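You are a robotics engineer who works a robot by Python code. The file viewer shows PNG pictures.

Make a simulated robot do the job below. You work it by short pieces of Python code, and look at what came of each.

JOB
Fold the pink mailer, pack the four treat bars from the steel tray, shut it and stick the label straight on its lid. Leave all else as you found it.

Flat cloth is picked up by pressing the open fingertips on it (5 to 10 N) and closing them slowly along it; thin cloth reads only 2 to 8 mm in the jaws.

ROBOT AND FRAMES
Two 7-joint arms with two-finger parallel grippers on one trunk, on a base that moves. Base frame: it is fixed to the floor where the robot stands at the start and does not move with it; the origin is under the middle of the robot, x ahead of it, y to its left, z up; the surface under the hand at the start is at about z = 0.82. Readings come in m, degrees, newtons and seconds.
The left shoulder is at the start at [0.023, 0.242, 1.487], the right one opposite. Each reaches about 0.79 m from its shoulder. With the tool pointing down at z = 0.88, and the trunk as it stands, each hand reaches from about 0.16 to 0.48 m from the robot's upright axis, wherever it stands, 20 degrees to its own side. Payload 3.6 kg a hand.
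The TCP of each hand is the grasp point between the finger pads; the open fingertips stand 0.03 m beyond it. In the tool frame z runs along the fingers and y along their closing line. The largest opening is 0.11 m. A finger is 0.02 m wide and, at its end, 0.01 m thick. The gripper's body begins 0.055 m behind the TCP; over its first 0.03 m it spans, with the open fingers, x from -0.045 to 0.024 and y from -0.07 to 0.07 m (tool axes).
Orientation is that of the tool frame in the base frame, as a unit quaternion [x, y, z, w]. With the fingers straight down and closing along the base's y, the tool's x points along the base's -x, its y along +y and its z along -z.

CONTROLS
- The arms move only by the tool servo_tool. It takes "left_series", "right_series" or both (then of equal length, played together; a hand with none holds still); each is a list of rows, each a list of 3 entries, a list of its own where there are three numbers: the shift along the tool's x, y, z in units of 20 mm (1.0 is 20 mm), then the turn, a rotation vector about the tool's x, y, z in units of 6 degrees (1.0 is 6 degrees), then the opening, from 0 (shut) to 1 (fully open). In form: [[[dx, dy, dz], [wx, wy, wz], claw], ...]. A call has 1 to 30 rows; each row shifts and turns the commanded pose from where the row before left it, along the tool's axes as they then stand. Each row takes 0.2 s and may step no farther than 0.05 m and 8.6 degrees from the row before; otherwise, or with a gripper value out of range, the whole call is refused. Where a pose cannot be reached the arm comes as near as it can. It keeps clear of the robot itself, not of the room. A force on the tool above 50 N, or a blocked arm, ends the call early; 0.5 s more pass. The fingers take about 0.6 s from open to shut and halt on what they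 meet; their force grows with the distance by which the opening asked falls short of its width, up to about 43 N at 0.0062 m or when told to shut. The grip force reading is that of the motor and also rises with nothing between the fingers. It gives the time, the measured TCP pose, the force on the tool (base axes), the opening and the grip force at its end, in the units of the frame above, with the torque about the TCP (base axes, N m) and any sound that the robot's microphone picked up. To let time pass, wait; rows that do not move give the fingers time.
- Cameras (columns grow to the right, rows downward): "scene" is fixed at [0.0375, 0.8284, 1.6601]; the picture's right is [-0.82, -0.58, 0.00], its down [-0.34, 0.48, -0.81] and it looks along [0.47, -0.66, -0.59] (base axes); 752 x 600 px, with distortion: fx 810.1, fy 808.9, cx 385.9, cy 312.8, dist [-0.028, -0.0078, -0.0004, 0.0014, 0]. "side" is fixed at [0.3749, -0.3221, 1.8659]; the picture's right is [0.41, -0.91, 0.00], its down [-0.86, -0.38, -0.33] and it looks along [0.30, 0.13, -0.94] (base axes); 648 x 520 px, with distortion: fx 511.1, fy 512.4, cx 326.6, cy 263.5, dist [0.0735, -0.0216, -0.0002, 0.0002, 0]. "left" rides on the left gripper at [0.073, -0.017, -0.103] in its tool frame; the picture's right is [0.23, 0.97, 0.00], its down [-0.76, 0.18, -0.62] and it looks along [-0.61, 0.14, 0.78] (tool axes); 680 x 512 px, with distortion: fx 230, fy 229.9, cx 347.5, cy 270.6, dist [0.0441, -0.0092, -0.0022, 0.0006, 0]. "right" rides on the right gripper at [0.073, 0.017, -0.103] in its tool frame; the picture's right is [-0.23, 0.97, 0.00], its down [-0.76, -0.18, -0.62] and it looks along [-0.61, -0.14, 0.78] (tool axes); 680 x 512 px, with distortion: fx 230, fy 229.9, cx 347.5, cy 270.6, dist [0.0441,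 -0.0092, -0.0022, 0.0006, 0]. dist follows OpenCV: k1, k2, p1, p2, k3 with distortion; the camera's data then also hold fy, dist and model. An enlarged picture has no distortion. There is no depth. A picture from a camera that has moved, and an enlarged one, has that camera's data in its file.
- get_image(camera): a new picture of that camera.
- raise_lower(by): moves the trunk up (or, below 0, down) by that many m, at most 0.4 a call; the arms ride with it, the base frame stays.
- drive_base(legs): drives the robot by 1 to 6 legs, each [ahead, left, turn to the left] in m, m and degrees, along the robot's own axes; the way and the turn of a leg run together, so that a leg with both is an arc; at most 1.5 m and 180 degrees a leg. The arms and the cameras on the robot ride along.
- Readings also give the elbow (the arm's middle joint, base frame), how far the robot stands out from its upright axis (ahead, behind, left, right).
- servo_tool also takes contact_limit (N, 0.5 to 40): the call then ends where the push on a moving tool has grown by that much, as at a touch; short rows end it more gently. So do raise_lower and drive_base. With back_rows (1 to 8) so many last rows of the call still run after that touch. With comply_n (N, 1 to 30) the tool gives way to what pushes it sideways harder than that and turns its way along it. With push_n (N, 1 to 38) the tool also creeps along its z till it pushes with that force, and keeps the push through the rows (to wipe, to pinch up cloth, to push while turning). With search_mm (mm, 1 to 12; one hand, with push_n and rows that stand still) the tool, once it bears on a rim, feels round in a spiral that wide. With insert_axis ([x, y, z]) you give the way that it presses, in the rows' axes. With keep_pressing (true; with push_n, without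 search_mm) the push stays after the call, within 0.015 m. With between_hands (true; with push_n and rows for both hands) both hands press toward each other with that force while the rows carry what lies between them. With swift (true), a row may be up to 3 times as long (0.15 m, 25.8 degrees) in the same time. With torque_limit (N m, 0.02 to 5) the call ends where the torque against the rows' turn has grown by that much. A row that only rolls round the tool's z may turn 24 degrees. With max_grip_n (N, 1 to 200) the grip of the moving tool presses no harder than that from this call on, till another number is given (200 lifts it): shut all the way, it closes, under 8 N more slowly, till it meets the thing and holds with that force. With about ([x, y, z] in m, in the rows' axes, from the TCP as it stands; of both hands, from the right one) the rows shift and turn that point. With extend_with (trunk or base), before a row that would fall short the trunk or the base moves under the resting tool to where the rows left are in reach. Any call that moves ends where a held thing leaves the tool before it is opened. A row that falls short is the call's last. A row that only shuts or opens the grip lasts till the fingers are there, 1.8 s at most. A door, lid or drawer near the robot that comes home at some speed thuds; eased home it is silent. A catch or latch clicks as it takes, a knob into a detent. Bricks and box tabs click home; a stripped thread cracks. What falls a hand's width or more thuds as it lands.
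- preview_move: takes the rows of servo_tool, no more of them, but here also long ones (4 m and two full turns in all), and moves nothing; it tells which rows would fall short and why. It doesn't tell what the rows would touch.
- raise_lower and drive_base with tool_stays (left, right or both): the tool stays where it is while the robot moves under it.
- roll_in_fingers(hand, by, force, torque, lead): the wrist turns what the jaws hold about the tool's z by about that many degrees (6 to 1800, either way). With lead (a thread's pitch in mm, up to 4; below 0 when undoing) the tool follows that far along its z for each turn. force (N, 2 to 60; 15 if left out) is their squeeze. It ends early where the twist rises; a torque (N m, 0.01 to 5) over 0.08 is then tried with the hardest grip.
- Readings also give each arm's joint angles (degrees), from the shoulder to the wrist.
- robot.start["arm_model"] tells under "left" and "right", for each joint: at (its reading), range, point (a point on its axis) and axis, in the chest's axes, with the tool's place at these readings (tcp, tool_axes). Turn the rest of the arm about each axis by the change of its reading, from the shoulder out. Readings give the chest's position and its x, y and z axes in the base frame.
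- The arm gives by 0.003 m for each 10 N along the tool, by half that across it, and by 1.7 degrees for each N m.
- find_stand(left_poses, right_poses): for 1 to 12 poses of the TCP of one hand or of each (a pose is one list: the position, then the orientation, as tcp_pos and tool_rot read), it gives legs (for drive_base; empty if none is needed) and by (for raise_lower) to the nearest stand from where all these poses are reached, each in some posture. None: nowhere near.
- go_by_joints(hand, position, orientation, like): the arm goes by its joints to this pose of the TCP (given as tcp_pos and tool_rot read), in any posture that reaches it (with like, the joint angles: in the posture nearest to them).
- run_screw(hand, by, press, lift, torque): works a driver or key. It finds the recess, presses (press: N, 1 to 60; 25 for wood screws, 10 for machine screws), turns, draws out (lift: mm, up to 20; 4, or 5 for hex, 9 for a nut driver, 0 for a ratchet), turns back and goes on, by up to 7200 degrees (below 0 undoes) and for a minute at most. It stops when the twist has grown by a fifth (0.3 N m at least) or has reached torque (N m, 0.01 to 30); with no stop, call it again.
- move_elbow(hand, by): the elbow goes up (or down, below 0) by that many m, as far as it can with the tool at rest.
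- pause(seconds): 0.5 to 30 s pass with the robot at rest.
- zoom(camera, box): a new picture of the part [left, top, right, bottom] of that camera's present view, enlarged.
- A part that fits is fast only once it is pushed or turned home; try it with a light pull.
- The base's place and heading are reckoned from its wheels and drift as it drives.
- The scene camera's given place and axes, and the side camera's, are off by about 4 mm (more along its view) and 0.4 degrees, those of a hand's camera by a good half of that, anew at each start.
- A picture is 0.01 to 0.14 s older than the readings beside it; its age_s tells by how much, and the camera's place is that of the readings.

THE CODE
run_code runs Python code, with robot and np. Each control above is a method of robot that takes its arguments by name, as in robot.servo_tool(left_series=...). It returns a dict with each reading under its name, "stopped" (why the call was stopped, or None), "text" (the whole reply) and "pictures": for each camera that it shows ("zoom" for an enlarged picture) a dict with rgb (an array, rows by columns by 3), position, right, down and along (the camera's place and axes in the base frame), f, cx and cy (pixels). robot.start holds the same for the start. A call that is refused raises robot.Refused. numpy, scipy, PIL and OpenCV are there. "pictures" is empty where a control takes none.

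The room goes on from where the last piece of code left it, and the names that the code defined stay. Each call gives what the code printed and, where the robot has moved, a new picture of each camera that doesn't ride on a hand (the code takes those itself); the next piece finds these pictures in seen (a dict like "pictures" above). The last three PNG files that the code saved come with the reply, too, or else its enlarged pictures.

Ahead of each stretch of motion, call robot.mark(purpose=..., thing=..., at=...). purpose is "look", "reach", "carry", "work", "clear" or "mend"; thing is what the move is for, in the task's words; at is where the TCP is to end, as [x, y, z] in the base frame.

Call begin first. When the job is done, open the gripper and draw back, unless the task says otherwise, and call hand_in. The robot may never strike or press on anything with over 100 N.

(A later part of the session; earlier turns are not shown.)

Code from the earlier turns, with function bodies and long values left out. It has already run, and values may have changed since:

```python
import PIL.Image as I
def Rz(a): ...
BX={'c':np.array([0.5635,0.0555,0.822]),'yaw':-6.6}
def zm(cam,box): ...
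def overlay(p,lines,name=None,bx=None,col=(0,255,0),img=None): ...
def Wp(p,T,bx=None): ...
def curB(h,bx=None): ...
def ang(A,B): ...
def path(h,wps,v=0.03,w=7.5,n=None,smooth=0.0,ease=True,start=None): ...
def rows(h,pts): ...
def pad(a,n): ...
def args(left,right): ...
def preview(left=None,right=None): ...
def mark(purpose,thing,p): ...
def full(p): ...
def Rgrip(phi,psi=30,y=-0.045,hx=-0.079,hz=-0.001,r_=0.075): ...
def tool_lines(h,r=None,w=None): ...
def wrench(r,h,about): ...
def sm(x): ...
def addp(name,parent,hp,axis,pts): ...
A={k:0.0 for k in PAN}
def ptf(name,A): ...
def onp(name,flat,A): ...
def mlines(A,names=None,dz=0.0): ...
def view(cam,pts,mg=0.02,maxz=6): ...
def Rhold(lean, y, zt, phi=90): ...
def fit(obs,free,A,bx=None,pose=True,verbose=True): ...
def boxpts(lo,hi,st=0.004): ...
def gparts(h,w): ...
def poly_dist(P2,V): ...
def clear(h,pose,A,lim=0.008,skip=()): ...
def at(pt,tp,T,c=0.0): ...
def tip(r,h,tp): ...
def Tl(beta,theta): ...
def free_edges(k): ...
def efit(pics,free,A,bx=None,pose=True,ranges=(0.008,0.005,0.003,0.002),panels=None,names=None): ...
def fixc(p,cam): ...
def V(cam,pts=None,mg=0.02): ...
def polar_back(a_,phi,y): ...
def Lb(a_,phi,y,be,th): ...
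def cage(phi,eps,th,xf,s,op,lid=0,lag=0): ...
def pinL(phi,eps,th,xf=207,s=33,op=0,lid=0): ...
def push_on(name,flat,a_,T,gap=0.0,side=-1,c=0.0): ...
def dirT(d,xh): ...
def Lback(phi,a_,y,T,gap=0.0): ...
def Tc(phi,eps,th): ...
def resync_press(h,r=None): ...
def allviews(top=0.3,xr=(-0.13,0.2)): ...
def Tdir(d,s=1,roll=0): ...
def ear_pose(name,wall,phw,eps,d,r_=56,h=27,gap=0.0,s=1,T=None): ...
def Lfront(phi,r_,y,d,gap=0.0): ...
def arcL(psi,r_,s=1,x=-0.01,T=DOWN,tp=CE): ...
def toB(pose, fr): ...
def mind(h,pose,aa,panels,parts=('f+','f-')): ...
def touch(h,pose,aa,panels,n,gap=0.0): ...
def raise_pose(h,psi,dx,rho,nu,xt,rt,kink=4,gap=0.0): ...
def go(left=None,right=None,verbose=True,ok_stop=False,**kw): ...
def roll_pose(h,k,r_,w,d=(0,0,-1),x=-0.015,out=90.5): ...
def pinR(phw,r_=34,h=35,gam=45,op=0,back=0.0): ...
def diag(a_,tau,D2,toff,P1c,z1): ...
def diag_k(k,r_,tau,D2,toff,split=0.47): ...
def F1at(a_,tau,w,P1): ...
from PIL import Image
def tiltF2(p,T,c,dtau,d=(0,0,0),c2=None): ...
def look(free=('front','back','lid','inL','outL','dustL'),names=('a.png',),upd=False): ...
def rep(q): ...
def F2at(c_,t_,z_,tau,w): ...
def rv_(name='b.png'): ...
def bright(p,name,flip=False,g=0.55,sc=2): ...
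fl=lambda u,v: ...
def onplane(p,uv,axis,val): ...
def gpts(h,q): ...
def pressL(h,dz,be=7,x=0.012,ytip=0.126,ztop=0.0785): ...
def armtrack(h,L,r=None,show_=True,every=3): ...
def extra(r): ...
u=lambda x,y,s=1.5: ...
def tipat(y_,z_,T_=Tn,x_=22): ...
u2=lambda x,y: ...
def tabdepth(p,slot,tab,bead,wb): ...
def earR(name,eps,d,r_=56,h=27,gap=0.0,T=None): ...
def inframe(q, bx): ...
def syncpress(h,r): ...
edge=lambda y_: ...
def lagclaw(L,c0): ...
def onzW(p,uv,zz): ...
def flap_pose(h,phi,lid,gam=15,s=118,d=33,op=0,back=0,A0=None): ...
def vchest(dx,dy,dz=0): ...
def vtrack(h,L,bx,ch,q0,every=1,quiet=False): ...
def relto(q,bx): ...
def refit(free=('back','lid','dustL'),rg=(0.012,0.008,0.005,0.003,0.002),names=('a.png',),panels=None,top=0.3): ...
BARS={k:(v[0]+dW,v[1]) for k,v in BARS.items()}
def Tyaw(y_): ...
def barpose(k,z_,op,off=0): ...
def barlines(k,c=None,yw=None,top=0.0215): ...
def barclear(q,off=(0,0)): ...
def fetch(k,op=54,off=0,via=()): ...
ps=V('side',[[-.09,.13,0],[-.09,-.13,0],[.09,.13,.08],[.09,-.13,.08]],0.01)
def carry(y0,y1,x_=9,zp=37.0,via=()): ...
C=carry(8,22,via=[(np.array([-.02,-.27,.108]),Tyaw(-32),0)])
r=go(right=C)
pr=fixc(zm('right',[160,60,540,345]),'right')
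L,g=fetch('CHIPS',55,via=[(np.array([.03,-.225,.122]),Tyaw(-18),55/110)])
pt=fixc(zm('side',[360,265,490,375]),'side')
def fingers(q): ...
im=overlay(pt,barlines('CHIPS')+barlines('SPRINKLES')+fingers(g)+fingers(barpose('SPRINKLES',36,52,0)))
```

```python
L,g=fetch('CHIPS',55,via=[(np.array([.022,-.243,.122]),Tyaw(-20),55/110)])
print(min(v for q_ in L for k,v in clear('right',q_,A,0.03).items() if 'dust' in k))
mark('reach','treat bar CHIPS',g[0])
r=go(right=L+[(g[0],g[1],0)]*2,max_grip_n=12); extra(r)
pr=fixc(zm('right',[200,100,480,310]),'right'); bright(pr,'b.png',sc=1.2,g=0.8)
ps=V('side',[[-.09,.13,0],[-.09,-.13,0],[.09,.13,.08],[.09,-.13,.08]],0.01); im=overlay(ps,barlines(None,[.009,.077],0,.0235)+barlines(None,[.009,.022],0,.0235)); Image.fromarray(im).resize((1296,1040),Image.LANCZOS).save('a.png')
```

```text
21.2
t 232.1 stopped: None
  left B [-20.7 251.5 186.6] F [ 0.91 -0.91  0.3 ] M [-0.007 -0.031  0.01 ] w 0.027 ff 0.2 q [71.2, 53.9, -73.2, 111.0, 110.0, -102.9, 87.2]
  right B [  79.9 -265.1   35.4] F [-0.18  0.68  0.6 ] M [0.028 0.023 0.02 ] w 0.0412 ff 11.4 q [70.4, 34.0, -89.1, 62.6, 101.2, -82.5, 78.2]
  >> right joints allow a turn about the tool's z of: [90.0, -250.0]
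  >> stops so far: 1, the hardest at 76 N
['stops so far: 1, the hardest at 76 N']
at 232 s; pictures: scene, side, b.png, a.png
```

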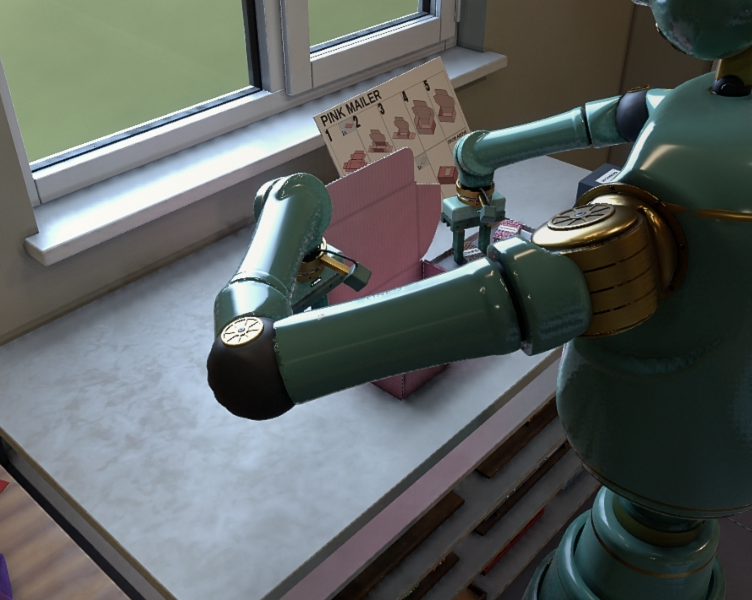

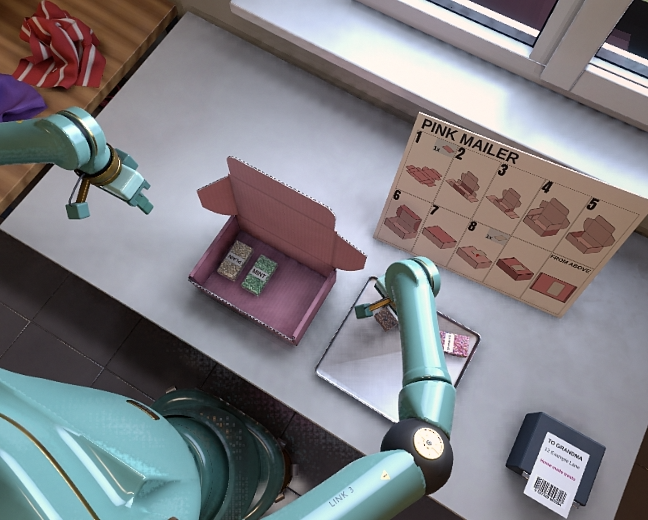

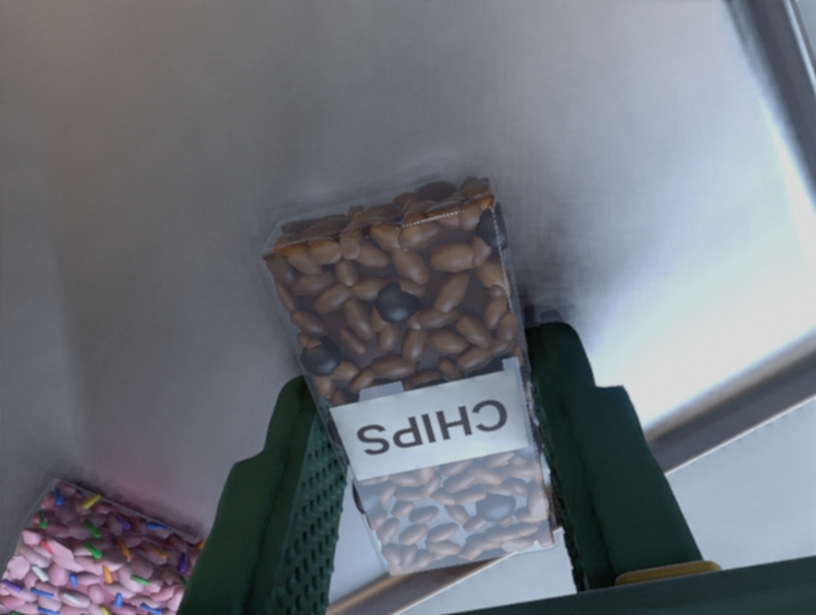

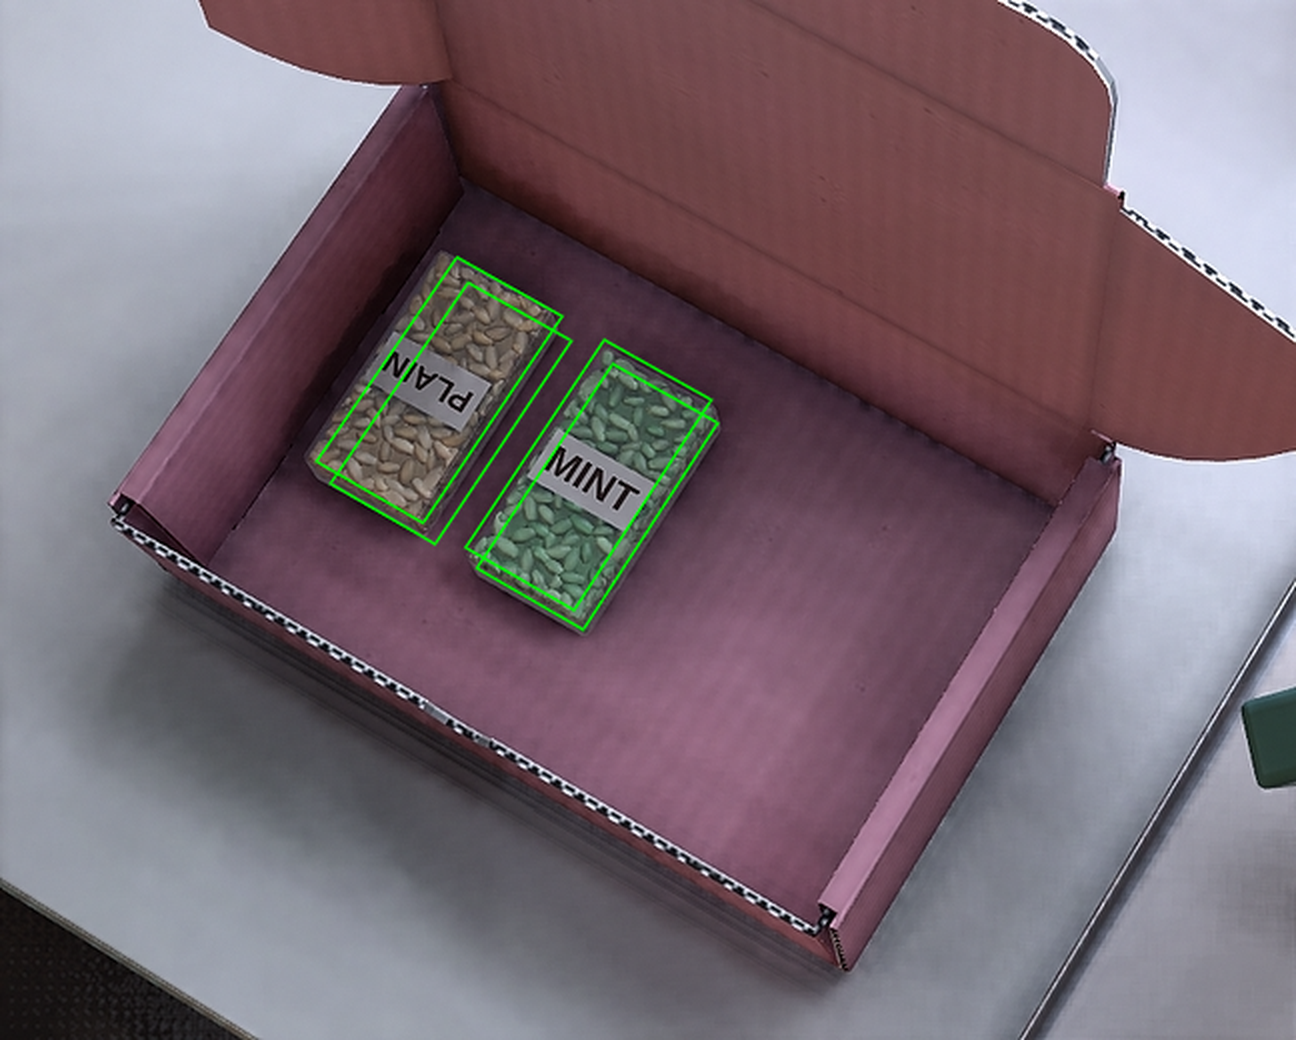

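```python
C=carry(-39,-20,via=[(np.array([.06,-.258,.108]),Tyaw(-22),0),(np.array([.018,-.235,.124]),Tyaw(-16),0)])
for q_ in C: print((q_[0]*1000).round(0),{k:v for k,v in clear('right',q_,A,0.018).items() if 'table' not in k and 'base' not in k},barclear(q_))
mark('carry','treat bar CHIPS',C[-1][0])
r=go(right=C); extra(r)
pr=fixc(zm('right',[160,60,540,345]),'right'); bright(pr,'b.png',sc=1.2,g=0.8)
```

```text
[  81. -263.   52.] {} {}
[  79. -263.   82.] {} {}
[  61. -257.  105.] {} {}
[  36. -245.  117.] {} {}
[  17. -225.  124.] {} {}
[  11. -194.  127.] {} {}
[   5. -163.  129.] {} {}
[   4. -132.  129.] {} {}
[   6. -101.  128.] {} {}
[  8. -69. 127.] {} {}
[  9. -45. 118.] {} {}
[  9. -39.  88.] {} {}
[  9. -39.  57.] {} {}
[  9. -39.  41.] {} {}
[  9. -38.  38.] {} {}
[  9. -30.  38.] {} {}
[  9. -20.  37.] {} {}
[  9. -20.  36.] {} {}
t 235.9 stopped: None
  left B [-20.7 251.8 186.6] F [ 0.27  0.33 -0.3 ] M [-0.012  0.019  0.   ] w 0.027 ff 0.0 q [71.0, 53.9, -73.2, 110.9, 109.8, -102.8, 87.1]
  right B [ 10.2 -19.3  35.9] F [ 0.45 -0.45  0.3 ] M [-0.002  0.02  -0.02 ] w 0.0412 ff 11.0 q [70.2, 11.0, -95.0, 72.0, 95.1, -87.9, 90.5]
  >> right joints allow a turn about the tool's z of: [80.0, -260.0]
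  >> stops so far: 1, the hardest at 76 N
['stops so far: 1, the hardest at 76 N']
at 236 s; pictures: scene, side, b.png
```

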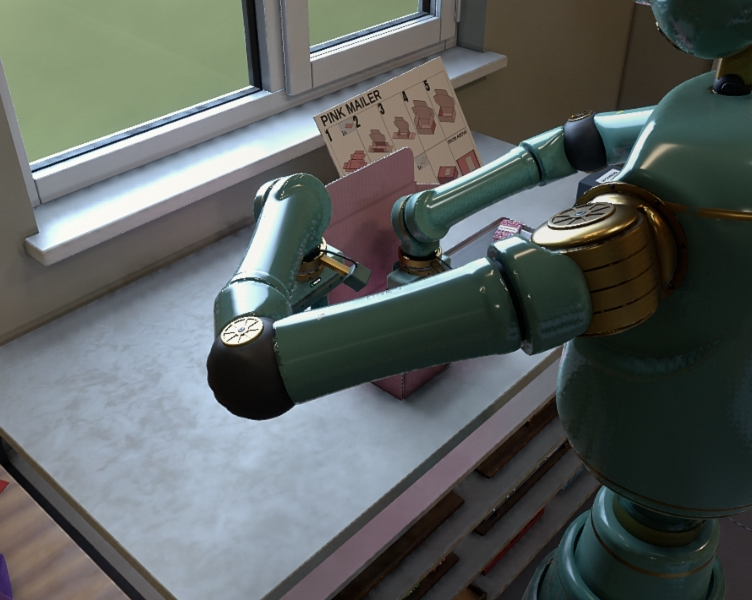

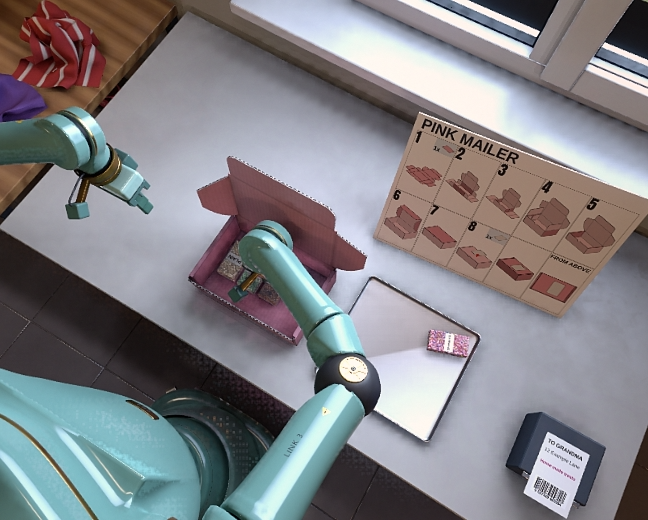

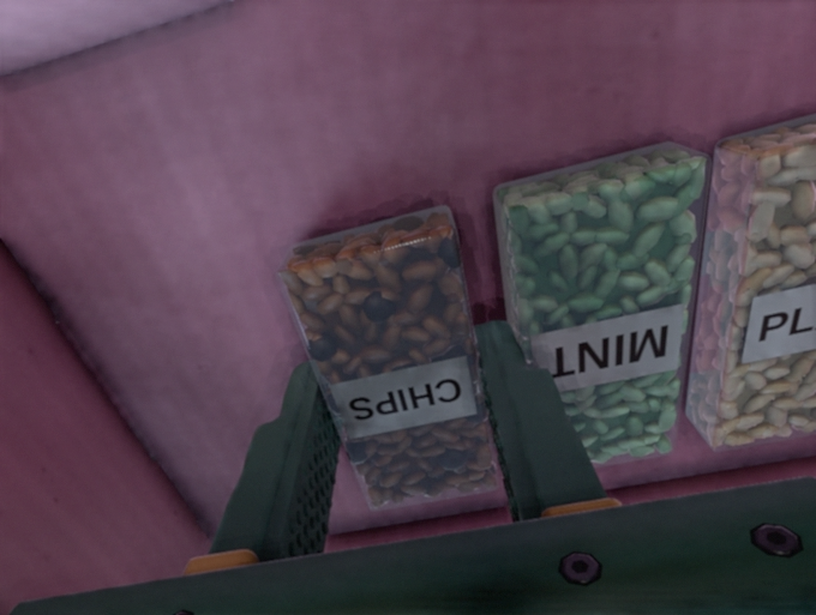

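```python
BARS['SPRINKLES']=(BARS['SPRINKLES'][0]+np.array([-0.001,-0.001,0]),BARS['SPRINKLES'][1])
L,g=fetch('SPRINKLES',54,via=[(np.array([.025,-.27,.122]),Tyaw(-52),54/110)])
print([{k:v for k,v in clear('right',q_,A,0.018).items() if 'table' not in k and 'base' not in k} for q_ in L])
rr=preview(right=L); assert 'every row' in rr['text']
mark('reach','treat bar SPRINKLES',g[0])
r=go(right=L+[(g[0],g[1],0)]*2,max_grip_n=12); extra(r)
pr=fixc(zm('right',[200,100,480,310]),'right'); bright(pr,'b.png',sc=1.2,g=0.8)
refit(names=())
ps=V('side',[[-.09,.13,0],[-.09,-.13,0],[.09,.13,.08],[.09,-.13,.08]],0.01); im=overlay(ps,sum([barlines(None,[.009,y_],0,.0235) for y_ in (.081,.039,-.02)],[])); Image.fromarray(im).resize((1296,1040),Image.LANCZOS).save('a.png')
```

```text
[{}, {}, {}, {}, {}, {'f-/outR': np.float64(17.5), 'f-/topR': np.float64(13.4), 'f-/inR': np.float64(14.1)}, {'f-/topR': np.float64(16.8)}, {}, {}, {}, {}, {}, {}, {}, {}, {}, {}, {}, {}, {}]
every row is in reach
t 242.1 stopped: None
  left B [-20.8 251.6 186.6] F [-0.14 -0.52 -0.1 ] M [-0.009 -0.011  0.03 ] w 0.027 ff 0.1 q [71.0, 53.9, -73.2, 110.9, 109.9, -102.8, 87.1]
  right B [  76.9 -387.4   35.1] F [-0.12 -0.72  2.1 ] M [ 0.01   0.001 -0.03 ] w 0.0417 ff 8.9 q [71.2, 41.9, -91.3, 53.0, 107.8, -77.9, 104.2]
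  >> right joints allow a turn about the tool's z of: [70.0, -270.0]
  >> stops so far: 1, the hardest at 76 N
['stops so far: 1, the hardest at 76 N']
shift [-0.  0.] dyaw 0.0 {'back': 85.8, 'lid': -0.0, 'dustL': 48.0} n 348 med 0.4
{'c': array([ 0.61329128, -0.07762551,  0.822     ]), 'yaw': np.float64(-6.316992475562222)}
at 242 s; pictures: scene, side, b.png, a.png
```

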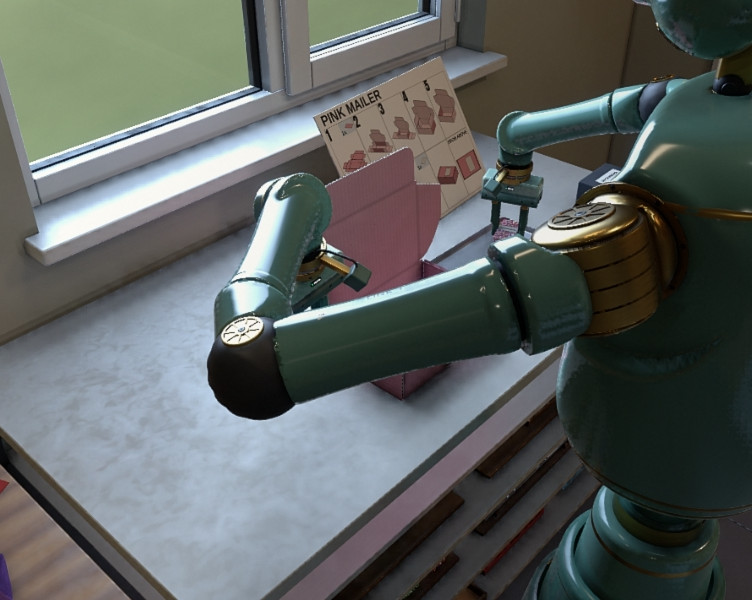

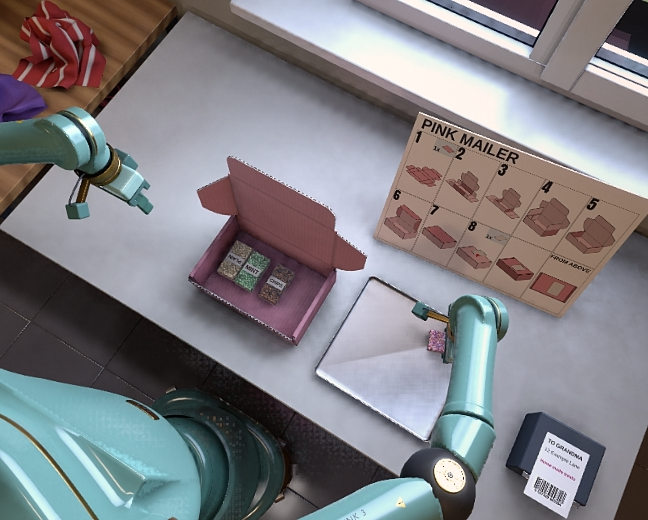

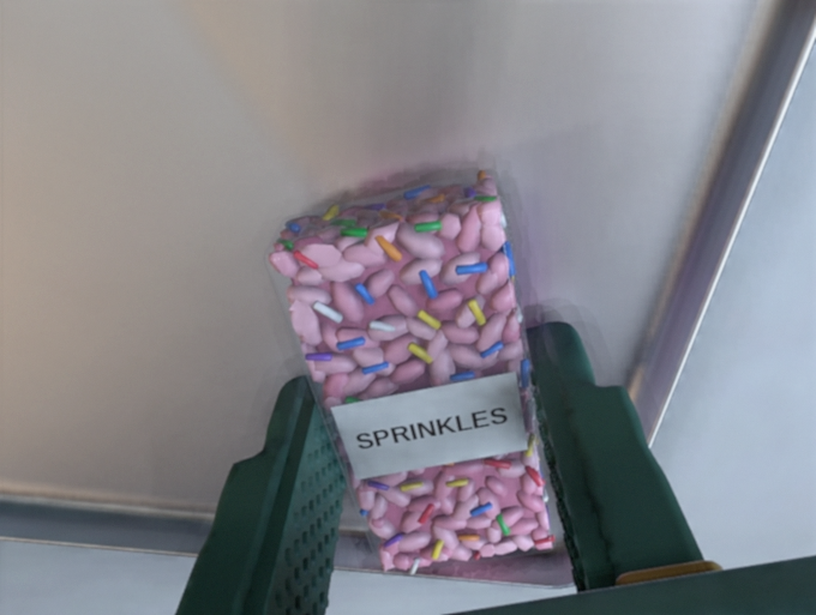

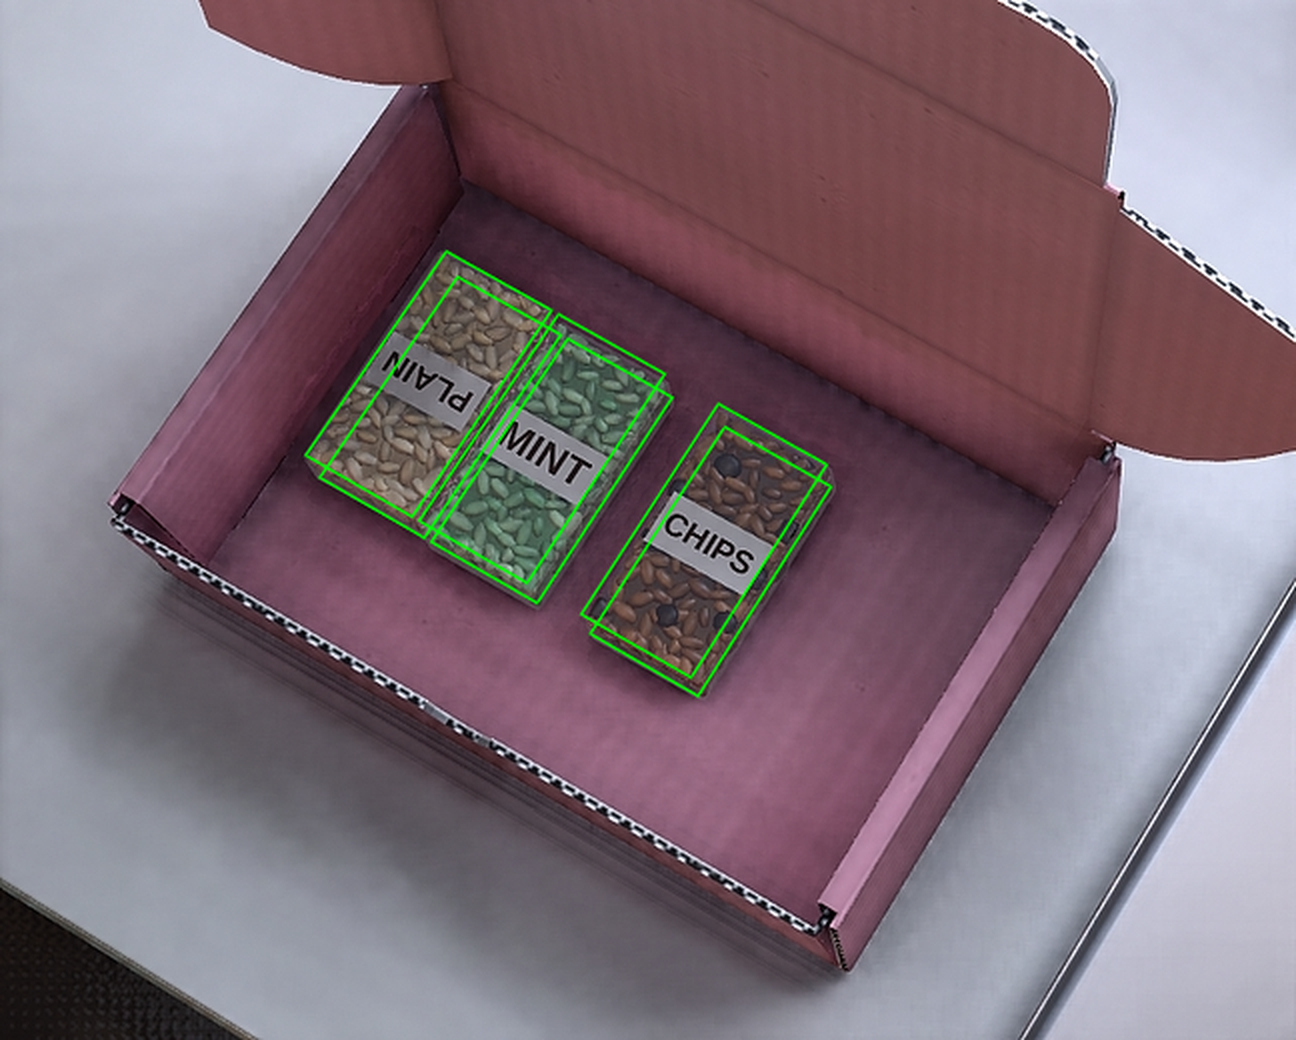

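```python
p,T,c=curB('right'); Tv=Tdir([0,0,-1]); P3=lambda x,y,z_:np.array([x,y,z_])/1000
wp=[(p+[0,0,.05],T,0),(P3(45,-325,112),Tyaw(-52),0),(P3(8,-225,126),Tyaw(-24),0),(P3(4,-140,130),Tyaw(-5),0),(P3(9,-76,124),Tv,0),(P3(9,-71,100),Tv,0),(P3(9,-73,74),Tv,0)]
C=path('right',wp,v=0.032,w=8,smooth=0.5,ease=True)
C+=[(P3(9,y_,z_),Tv,0) for y_,z_ in ((-76,62),(-76.5,52),(-76.5,44),(-74,40),(-69,37.5),(-66,36.7),(-66,36))]
for q_ in C: print((q_[0]*1000).round(0),{k:v for k,v in clear('right',q_,A,0.012).items() if 'table' not in k and 'base' not in k},barclear(q_))
mark('carry','treat bar SPRINKLES',C[-1][0])
r=go(right=C); extra(r)
pr=fixc(zm('right',[160,60,540,345]),'right'); bright(pr,'b.png',sc=1.2,g=0.8)
refit(free=('back','lid','dustL','dustR','tuck'),names=('a.png',));
```

```text
[  77. -387.   52.] {} {}
[  76. -384.   81.] {} {}
[  65. -363.   96.] {} {}
[  52. -338.  107.] {} {}
[  40. -311.  114.] {} {}
[  29. -283.  118.] {} {}
[  19. -255.  122.] {} {}
[  10. -227.  125.] {} {}
[   7. -196.  127.] {} {}
[   5. -165.  129.] {} {}
[   5. -134.  129.] {} {}
[   7. -103.  127.] {} {}
[  9. -77. 118.] {} {}
[  9. -72.  90.] {} {}
[  9. -73.  74.] {} {}
[  9. -76.  62.] {} {}
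[  9. -76.  52.] {} {}
[  9. -76.  44.] {} {}
[  9. -74.  40.] {} {}
[  9. -69.  38.] {} {}
[  9. -66.  37.] {} {}
[  9. -66.  36.] {} {}
t 246.7 stopped: None
  left B [-20.7 251.6 186.6] F [-0.11  0.09  0.4 ] M [0.029 0.013 0.02 ] w 0.027 ff 0.0 q [70.8, 53.8, -73.2, 110.8, 109.7, -102.6, 87.0]
  right B [ 10.2 -65.9  35.4] F [-0.49 -0.15  0.3 ] M [ 0.011 -0.009  0.   ] w 0.0417 ff 8.5 q [70.1, 18.5, -94.9, 77.7, 94.6, -87.1, 88.6]
  >> right joints allow a turn about the tool's z of: [80.0, -260.0]
  >> stops so far: 1, the hardest at 76 N
['stops so far: 1, the hardest at 76 N']
shift [ 0.1 -0.1] dyaw 0.04 {'back': 85.7, 'lid': 0.1, 'dustL': 48.4, 'dustR': 0.3, 'tuck': 0.4} n 298 med 0.47
{'c': array([ 0.6133736 , -0.07771439,  0.822     ]), 'yaw': np.float64(-6.273840456561243)}
at 247 s; pictures: scene, side, b.png, a.png
```

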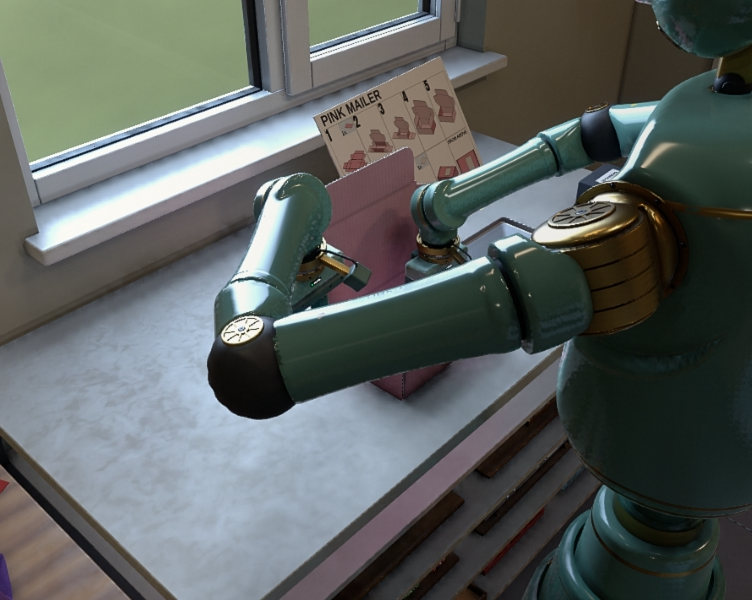

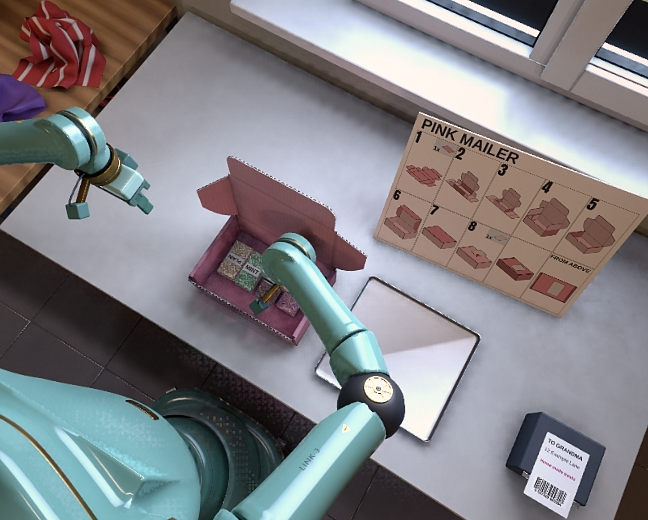

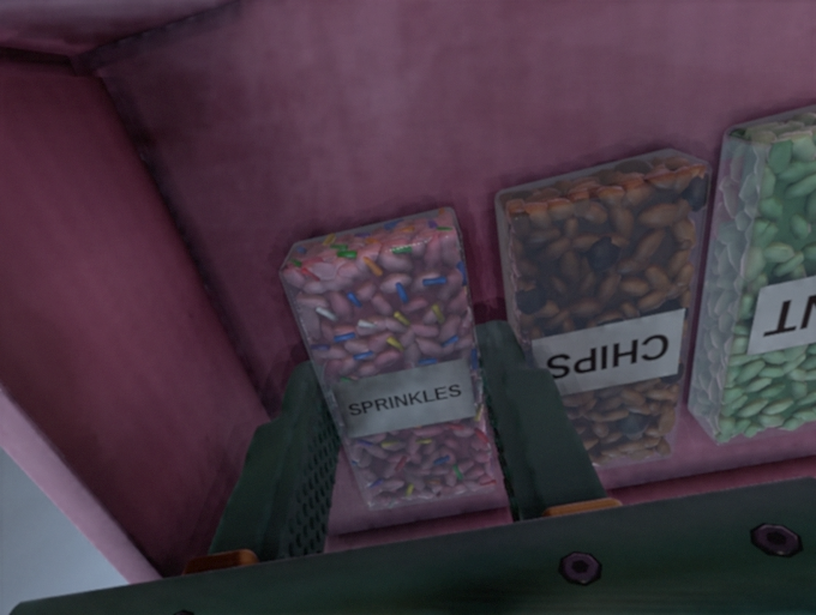

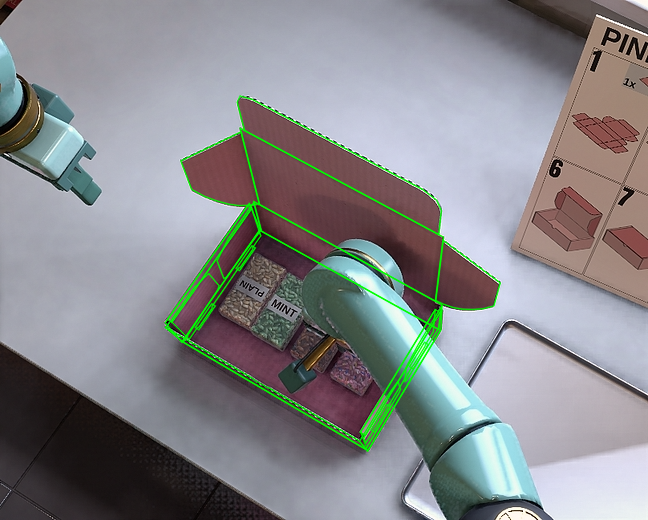

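```python
A.update(dustR=0,tuck=0,lid=0)
G=dict(gam=20,s=111,d=34)
phi0={'left':A['dustL'],'right':0.0}
def fp(h,phi,lid,**kw): return flap_pose(h,phi,lid,**{**G,**kw})
p,T,c=curB('right')
gR=fp('right',0,0,op=26)[0]; pre=fp('right',0,0,op=26,back=38)[0]
Rp=[(p,T,48/110),(p+[0,0,.003],T,48/110)]
Rp+=path('right',[(p+[0,0,.055],T,48/110),(P3(8,-110,160),Tyaw(18),40/110),(P3(32,-180,235),Rz(58)@Tdir([0.1,0,-1]),30/110),(pre[0]+[-.012,-.006,.008],pre[1],26/110),pre,gR],v=0.03,w=8,smooth=0.5,start=Rp[-1])
gL=fp('left',phi0['left'],0,op=26)[0]; preL=fp('left',phi0['left'],0,op=26,back=38)[0]
Lp=path('left',[(preL[0]+[-.012,.02,.005],preL[1],26/110),preL,gL],n=len(Rp)-4,smooth=0.5); Lp=[curB('left')]*4+Lp
for a_,b_ in zip(Lp,Rp): print((a_[0]*1000).round(0),clear('left',a_,A,0.012),(b_[0]*1000).round(0),{k:v for k,v in clear('right',b_,A,0.012).items() if 'table' not in k and 'base' not in k})
stages=[(t_,0) for t_ in np.linspace(0,1,14)[1:]]+[(1,l_) for l_ in (3,9,16,23,30,37,44,49)]
def both(t_,l_):
    aa=dict(A,dustL=phi0['left']+(97-phi0['left'])*t_,dustR=97*t_,lid=l_)
    return fp('left',aa['dustL'],l_,A0=aa)[0],fp('right',aa['dustR'],l_,A0=aa)[0],aa
S=[both(*s_) for s_ in stages]
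for (a_,b_,aa),s_ in list(zip(S,stages))[::2]+[(S[-1],stages[-1])]: print(np.round(s_,2),{k:v for k,v in clear('left',a_,aa,0.015).items() if 'dust' not in k},{k:v for k,v in clear('right',b_,aa,0.015).items() if 'dust' not in k})
print(len(Rp)); preview(left=Lp,right=Rp)
oL=armtrack('left',Lp+[s_[0] for s_ in S],every=6); oR=armtrack('right',Rp+[s_[1] for s_ in S],every=6)
```

```text
[-20. 252. 187.] {} [  9. -66.  36.] {'f-/topR': np.float64(10.2), 'f-/inR': np.float64(8.8)}
[-20. 252. 187.] {} [  9. -66.  39.] {'f-/topR': np.float64(10.8), 'f-/inR': np.float64(10.0)}
[-20. 252. 187.] {} [  9. -66.  54.] {'f-/inR': np.float64(10.6)}
[-20. 252. 187.] {} [  9. -67.  83.] {'f-/topR': np.float64(11.4), 'f-/inR': np.float64(9.9)}
[-17. 248. 190.] {} [  9. -77. 109.] {'f-/outR': np.float64(11.6), 'f-/topR': np.float64(6.8), 'f-/inR': np.float64(6.6)}
[-11. 240. 197.] {} [  8. -93. 134.] {}
[ -5. 232. 204.] {} [   9. -109.  157.] {}
[  1. 224. 210.] {} [  12. -123.  174.] {}
[  8. 216. 217.] {} [  17. -136.  188.] {}
[ 14. 208. 224.] {} [  22. -150.  203.] {}
[ 20. 200. 230.] {} [  26. -163.  217.] {}
[ 26. 192. 237.] {} [  31. -176.  231.] {}
[ 32. 184. 244.] {} [  41. -179.  239.] {}
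[ 39. 176. 250.] {} [  54. -178.  243.] {}
[ 46. 166. 253.] {} [  66. -177.  248.] {}
[ 53. 155. 249.] {} [  78. -176.  252.] {}
[ 58. 148. 238.] {'f+/dustL': np.float64(11.6), 'f-/dustL': np.float64(11.5)} [  92. -172.  249.] {}
[ 61. 144. 222.] {'f+/dustL': np.float64(11.3), 'f-/dustL': np.float64(11.3)} [  97. -162.  225.] {'f+/dustR': np.float64(11.5), 'f-/dustR': np.float64(11.5)}
[ 62. 142. 214.] {'f+/dustL': np.float64(11.3), 'f-/dustL': np.float64(11.3)} [  95. -157.  212.] {'f+/dustR': np.float64(11.5), 'f-/dustR': np.float64(11.5)}
[0.08 0.  ] {} {}
[0.23 0.  ] {} {}
[0.38 0.  ] {} {}
[0.54 0.  ] {} {}
[0.69 0.  ] {} {}
[0.85 0.  ] {} {}
[1. 0.] {} {}
[1 9] {} {}
[ 1 23] {} {}
[ 1 37] {} {}
[ 1 49] {} {}
[ 1 49] {} {}
19
every row is in reach
0 [  71.   54.  -73.  111.  110. -103.   87.] 0.0 elbow [-217.  494.  371.] j5 [-141.  435.  368.] j6 [-29. 274. 376.] j7 [-27. 268. 321.]
6 [  72.   50.  -72.  110.  110. -104.   79.] 0.0 elbow [-203.  482.  372.] j5 [-129.  420.  374.] j6 [-21. 258. 391.] j7 [-17. 250. 337.]
12 [  75.   42.  -67.  104.  109. -105.   57.] 0.0 elbow [-172.  449.  373.] j5 [-100.  386.  386.] j6 [  1. 223. 427.] j7 [ 10. 212. 374.]
18 [  72.   33.  -67.   95.  101. -101.   47.] 0.1 elbow [-153.  407.  349.] j5 [-79. 345. 358.] j6 [ 27. 185. 396.] j7 [ 38. 172. 343.]
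24 [  75.   31.  -73.   99.   97. -105.   78.] 0.0 elbow [-142.  394.  360.] j5 [-77. 323. 367.] j6 [  6. 148. 397.] j7 [ 20. 142. 345.]
30 [  79.   25.  -79.   97.   98. -111.  108.] 0.0 elbow [-126.  366.  375.] j5 [-67. 289. 378.] j6 [  0. 106. 398.] j7 [ 15. 107. 345.]
36 [  70.   30.  -93.  124.   58. -117.  140.] 0.0 elbow [-152.  388.  328.] j5 [-134.  294.  314.] j6 [-150.   99.  312.] j7 [-111.  102.  274.]
39 [  61.   28. -105.  123.   29. -125.  153.] 0.0 elbow [-176.  380.  280.] j5 [-174.  289.  248.] j6 [-215.   99.  222.] j7 [-166.  101.  199.]
0 [ 70.  19. -95.  78.  95. -87.  89.] 0.0 elbow [-139. -297.  319.] j5 [ -76. -233.  282.] j6 [  9. -66. 226.] j7 [  9. -66. 171.]
6 [  82.   30.  -91.   95.  109. -100.   78.] 0.0 elbow [-138. -356.  386.] j5 [ -74. -285.  369.] j6 [   8. -109.  347.] j7 [   8. -109.  292.]
12 [  83.   42.  -78.   95.  119. -106.   22.] 0.0 elbow [-168. -411.  404.] j5 [ -88. -357.  409.] j6 [  33. -205.  427.] j7 [  36. -197.  372.]
18 [  77.   31.  -68.   69.  124. -106.  -21.] 0.2 elbow [-144. -361.  370.] j5 [ -52. -331.  370.] j6 [ 109. -222.  390.] j7 [ 105. -203.  338.]
24 [ 78.  39. -76.  94. 106. -92.  35.] 0.0 elbow [-166. -401.  380.] j5 [ -87. -345.  381.] j6 [  32. -190.  395.] j7 [  42. -177.  343.]
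30 [  86.   32.  -87.  100.   99. -100.   98.] 0.0 elbow [-140. -367.  405.] j5 [ -77. -293.  400.] j6 [   0. -113.  398.] j7 [  15. -113.  345.]
36 [  77.   36. -100.  127.   56. -109.  139.] 0.0 elbow [-161. -384.  361.] j5 [-139. -293.  338.] j6 [-150.  -99.  312.] j7 [-111. -101.  274.]
39 [  66.   34. -111.  126.   26. -120.  154.] 0.0 elbow [-181. -375.  304.] j5 [-177. -286.  265.] j6 [-215.  -99.  222.] j7 [-166. -101.  199.]
at 247 s; pictures: scene, side
```

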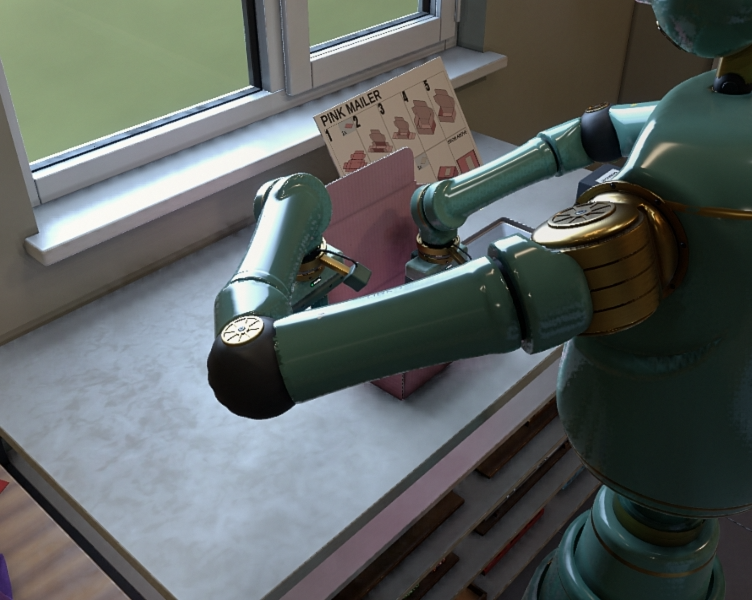

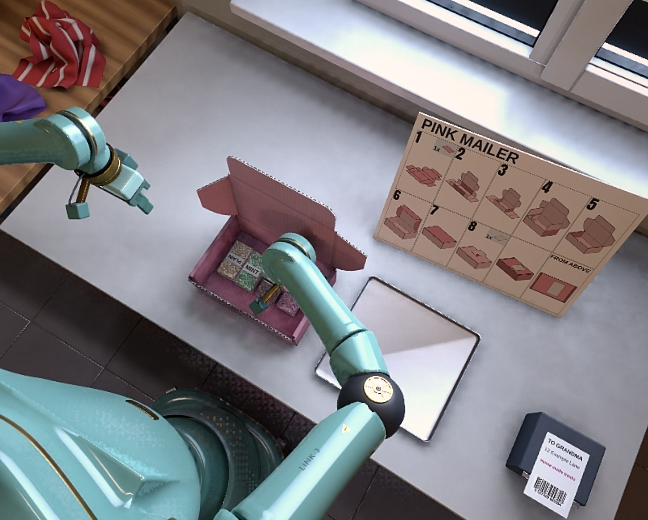

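```python
import inspect
np.set_printoptions(suppress=True,precision=3,linewidth=200)
print(G,phi0)
for i,(a,b) in enumerate(zip(Lp,Rp)):
    print(i,'L',(a[0]*1000).round(0),a[1][:,2].round(2),round(a[2]*110),clear('left',a,A,0.012),'| R',(b[0]*1000).round(0),b[1][:,2].round(2),round(b[2]*110),clear('right',b,A,0.012))
print(len(S))
for l,r_,aa in S: print((l[0]*1000).round(0),l[1][:,2].round(2),(r_[0]*1000).round(0),r_[1][:,2].round(2),round(aa['dustL']),round(aa['dustR']),round(aa['lid']))
P=[[-.11,.2,0],[-.11,-.2,0],[.12,-.2,0],[.14,.2,.3],[.14,-.2,.3],[-.11,.2,.1]]
ps=V('side',P,0.03); pc=V('scene',P,0.03)
I.fromarray(ps['rgb']).save('a.png'); I.fromarray(pc['rgb']).save('b.png')
```

```text
{'gam': 20, 's': 111, 'd': 34} {'left': np.float64(48.43895078294766), 'right': 0.0}
0 L [-20. 252. 187.] [ 0.05 -0.12 -0.99] 28 {} | R [  9. -66.  36.] [ 0.  0. -1.] 48 {'f+/table': np.float64(7.5), 'f+/base': np.float64(4.5), 'f-/table': np.float64(7.5), 'f-/base': np.float64(4.5), 'f-/topR': np.float64(10.2), 'f-/inR': np.float64(8.8)}
1 L [-20. 252. 187.] [ 0.05 -0.12 -0.99] 28 {} | R [  9. -66.  39.] [ 0.  0. -1.] 48 {'f+/table': np.float64(10.5), 'f+/base': np.float64(7.5), 'f-/table': np.float64(10.5), 'f-/base': np.float64(7.5), 'f-/topR': np.float64(10.8), 'f-/inR': np.float64(10.0)}
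2 L [-20. 252. 187.] [ 0.05 -0.12 -0.99] 28 {} | R [  9. -66.  54.] [ 0.  0. -1.] 48 {'f-/inR': np.float64(10.6)}
3 L [-20. 252. 187.] [ 0.05 -0.12 -0.99] 28 {} | R [  9. -67.  83.] [ 0.  0. -1.] 48 {'f-/topR': np.float64(11.4), 'f-/inR': np.float64(9.9)}
4 L [-17. 248. 190.] [ 0.05 -0.12 -0.99] 27 {} | R [  9. -77. 109.] [ 0.  0. -1.] 46 {'f-/outR': np.float64(11.6), 'f-/topR': np.float64(6.8), 'f-/inR': np.float64(6.6)}
5 L [-11. 240. 197.] [ 0.07 -0.13 -0.99] 27 {} | R [  8. -93. 134.] [ 0.  0. -1.] 43 {}
6 L [ -5. 232. 204.] [ 0.09 -0.13 -0.99] 27 {} | R [   9. -109.  157.] [ 0.  0. -1.] 40 {}
7 L [  1. 224. 210.] [ 0.1  -0.14 -0.98] 27 {} | R [  12. -123.  174.] [ 0.01  0.01 -1.  ] 38 {}
8 L [  8. 216. 217.] [ 0.12 -0.15 -0.98] 27 {} | R [  17. -136.  188.] [ 0.03  0.03 -1.  ] 36 {}
9 L [ 14. 208. 224.] [ 0.13 -0.16 -0.98] 27 {} | R [  22. -150.  203.] [ 0.04  0.04 -1.  ] 34 {}
10 L [ 20. 200. 230.] [ 0.14 -0.18 -0.97] 27 {} | R [  26. -163.  217.] [ 0.05  0.06 -1.  ] 32 {}
11 L [ 26. 192. 237.] [ 0.16 -0.19 -0.97] 26 {} | R [  31. -176.  231.] [ 0.05  0.08 -1.  ] 30 {}
12 L [ 32. 184. 244.] [ 0.17 -0.2  -0.97] 26 {} | R [  41. -179.  239.] [ 0.04  0.13 -0.99] 29 {}
13 L [ 39. 176. 250.] [ 0.18 -0.22 -0.96] 26 {} | R [  54. -178.  243.] [ 0.02  0.2  -0.98] 28 {}
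14 L [ 46. 166. 253.] [ 0.18 -0.22 -0.96] 26 {} | R [  66. -177.  248.] [-0.01  0.26 -0.97] 28 {}
15 L [ 53. 155. 249.] [ 0.18 -0.23 -0.96] 26 {} | R [  78. -176.  252.] [-0.04  0.31 -0.95] 27 {}
16 L [ 58. 148. 238.] [ 0.18 -0.23 -0.96] 26 {'f+/dustL': np.float64(11.6), 'f-/dustL': np.float64(11.5)} | R [  92. -172.  249.] [-0.07  0.34 -0.94] 26 {}
17 L [ 61. 144. 222.] [ 0.18 -0.23 -0.96] 26 {'f+/dustL': np.float64(11.3), 'f-/dustL': np.float64(11.3)} | R [  97. -162.  225.] [-0.07  0.34 -0.94] 26 {'f+/dustR': np.float64(11.5), 'f-/dustR': np.float64(11.5)}
18 L [ 62. 142. 214.] [ 0.18 -0.23 -0.96] 26 {'f+/dustL': np.float64(11.3), 'f-/dustL': np.float64(11.3)} | R [  95. -157.  212.] [-0.07  0.34 -0.94] 26 {'f+/dustR': np.float64(11.5), 'f-/dustR': np.float64(11.5)}
21
[ 61. 140. 214.] [ 0.2  -0.21 -0.96] [  90. -156.  212.] [-0.03  0.34 -0.94] 52 7 0
[ 59. 137. 214.] [ 0.21 -0.19 -0.96] [  84. -155.  212.] [ 0.02  0.33 -0.94] 56 15 0
[ 57. 135. 214.] [ 0.22 -0.17 -0.96] [  79. -153.  213.] [ 0.06  0.32 -0.95] 60 22 0
[ 56. 132. 215.] [ 0.23 -0.15 -0.96] [  74. -151.  213.] [ 0.1   0.3  -0.95] 63 30 0
[ 55. 130. 215.] [ 0.24 -0.13 -0.96] [  69. -148.  214.] [ 0.14  0.27 -0.95] 67 37 0
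[ 54. 127. 215.] [ 0.25 -0.11 -0.96] [  64. -144.  214.] [ 0.17  0.24 -0.96] 71 45 0
[ 53. 124. 215.] [ 0.26 -0.09 -0.96] [  61. -140.  214.] [ 0.2   0.21 -0.96] 75 52 0
[ 52. 121. 215.] [ 0.26 -0.07 -0.96] [  57. -135.  214.] [ 0.22  0.17 -0.96] 78 60 0
[ 52. 119. 215.] [ 0.27 -0.05 -0.96] [  55. -130.  215.] [ 0.24  0.13 -0.96] 82 67 0
[ 51. 116. 215.] [ 0.27 -0.03 -0.96] [  53. -124.  215.] [ 0.26  0.09 -0.96] 86 75 0
[ 51. 113. 215.] [ 0.27 -0.   -0.96] [  52. -119.  215.] [ 0.27  0.05 -0.96] 90 82 0
[ 51. 110. 215.] [ 0.27  0.02 -0.96] [  51. -113.  215.] [ 0.27  0.   -0.96] 93 90 0
[ 52. 107. 215.] [ 0.27  0.04 -0.96] [  52. -107.  215.] [ 0.27 -0.04 -0.96] 97 97 0
[ 44. 107. 213.] [ 0.32  0.04 -0.95] [  44. -107.  213.] [ 0.32 -0.04 -0.95] 97 97 3
[ 30. 107. 208.] [ 0.41  0.04 -0.91] [  30. -107.  208.] [ 0.41 -0.04 -0.91] 97 97 9
[ 14. 107. 200.] [ 0.52  0.04 -0.85] [  14. -107.  200.] [ 0.52 -0.04 -0.85] 97 97 16
[ -1. 107. 191.] [ 0.62  0.04 -0.78] [  -1. -107.  191.] [ 0.62 -0.04 -0.78] 97 97 23
[-15. 107. 179.] [ 0.71  0.04 -0.7 ] [ -15. -107.  179.] [ 0.71 -0.04 -0.7 ] 97 97 30
[-27. 107. 166.] [ 0.79  0.04 -0.61] [ -27. -107.  166.] [ 0.79 -0.04 -0.61] 97 97 37
[-38. 107. 152.] [ 0.86  0.04 -0.51] [ -38. -107.  152.] [ 0.86 -0.04 -0.51] 97 97 44
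[-44. 107. 141.] [ 0.9   0.04 -0.43] [ -44. -107.  141.] [ 0.9  -0.04 -0.43] 97 97 49
at 247 s; pictures: a.png, b.png
```

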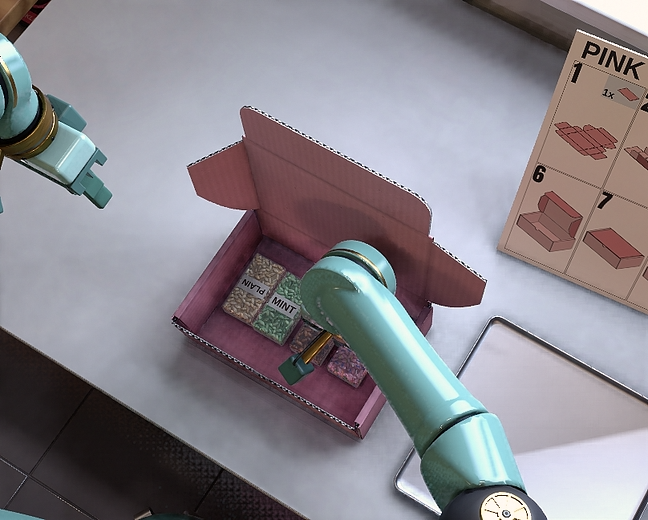

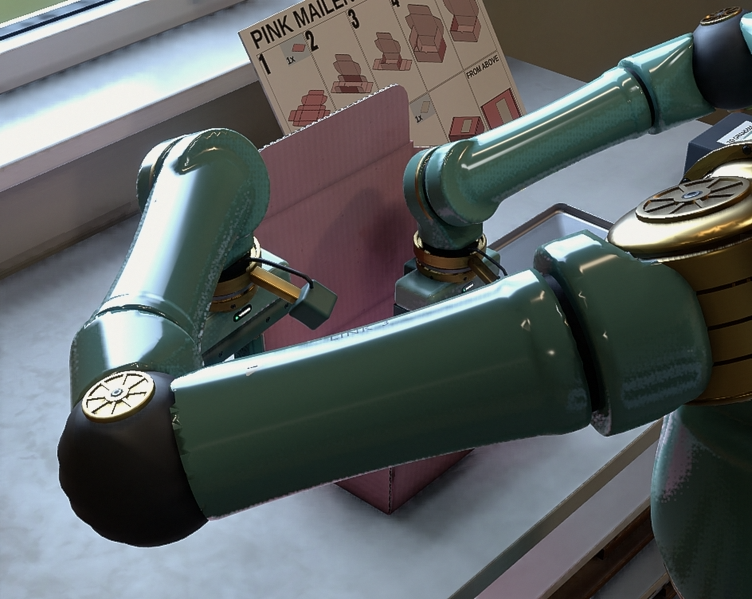

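```python
Rp2=[(p.copy(),T,c) for p,T,c in Rp]
Rp2[3][0][1]=-0.066; Rp2[4][0][1]=-0.071; Rp2[4][0][2]=0.112; Rp2[5][0][1]=-0.087; Rp2[5][0][2]=0.139;Rp2[6][0][1]=-0.106; Rp2[6][0][2]=0.160
for i in range(2,8): print(i,clear('right',Rp2[i],A,0.014))
preview(left=Lp,right=Rp2)
mark('clear','treat bar',Rp2[5][0])
r=go(left=Lp[:6],right=Rp2[:6],verbose=False) if False else None
mark('reach','dust flaps of the mailer',Rp2[-1][0])
r=go(left=Lp,right=Rp2)
pl=V('left'); pr=V('right')
overlay(pl,mlines(A),'a.png'); overlay(pr,mlines(A),'b.png')
```

```text
2 {'f-/topR': np.float64(12.1), 'f-/inR': np.float64(10.6)}
3 {'f-/topR': np.float64(11.9), 'f-/inR': np.float64(10.5)}
4 {'f-/topR': np.float64(13.9), 'f-/inR': np.float64(13.4)}
5 {}
6 {}
7 {}
every row is in reach
t 251.2 stopped: None
  left B [ 63.6 141.7 214.4] F [-0.5  -0.05  0.7 ] M [ 0.043 -0.025  0.   ] w 0.027 ff 0.0 q [72.2, 33.4, -67.7, 94.9, 101.3, -100.7, 46.6]
  right B [  95.5 -157.8  210.5] F [ 0.14 -0.39 -0.2 ] M [-0.029 -0.013  0.   ] w 0.0263 ff 0.1 q [76.6, 30.8, -68.3, 69.3, 123.6, -106.2, -20.7]
  >> left joints allow a turn about the tool's z of: [220.0, -130.0]
  >> right joints allow a turn about the tool's z of: [220.0, -160.0]
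  >> stops so far: 1, the hardest at 76 N
at 251 s; pictures: scene, side, a.png, b.png
```

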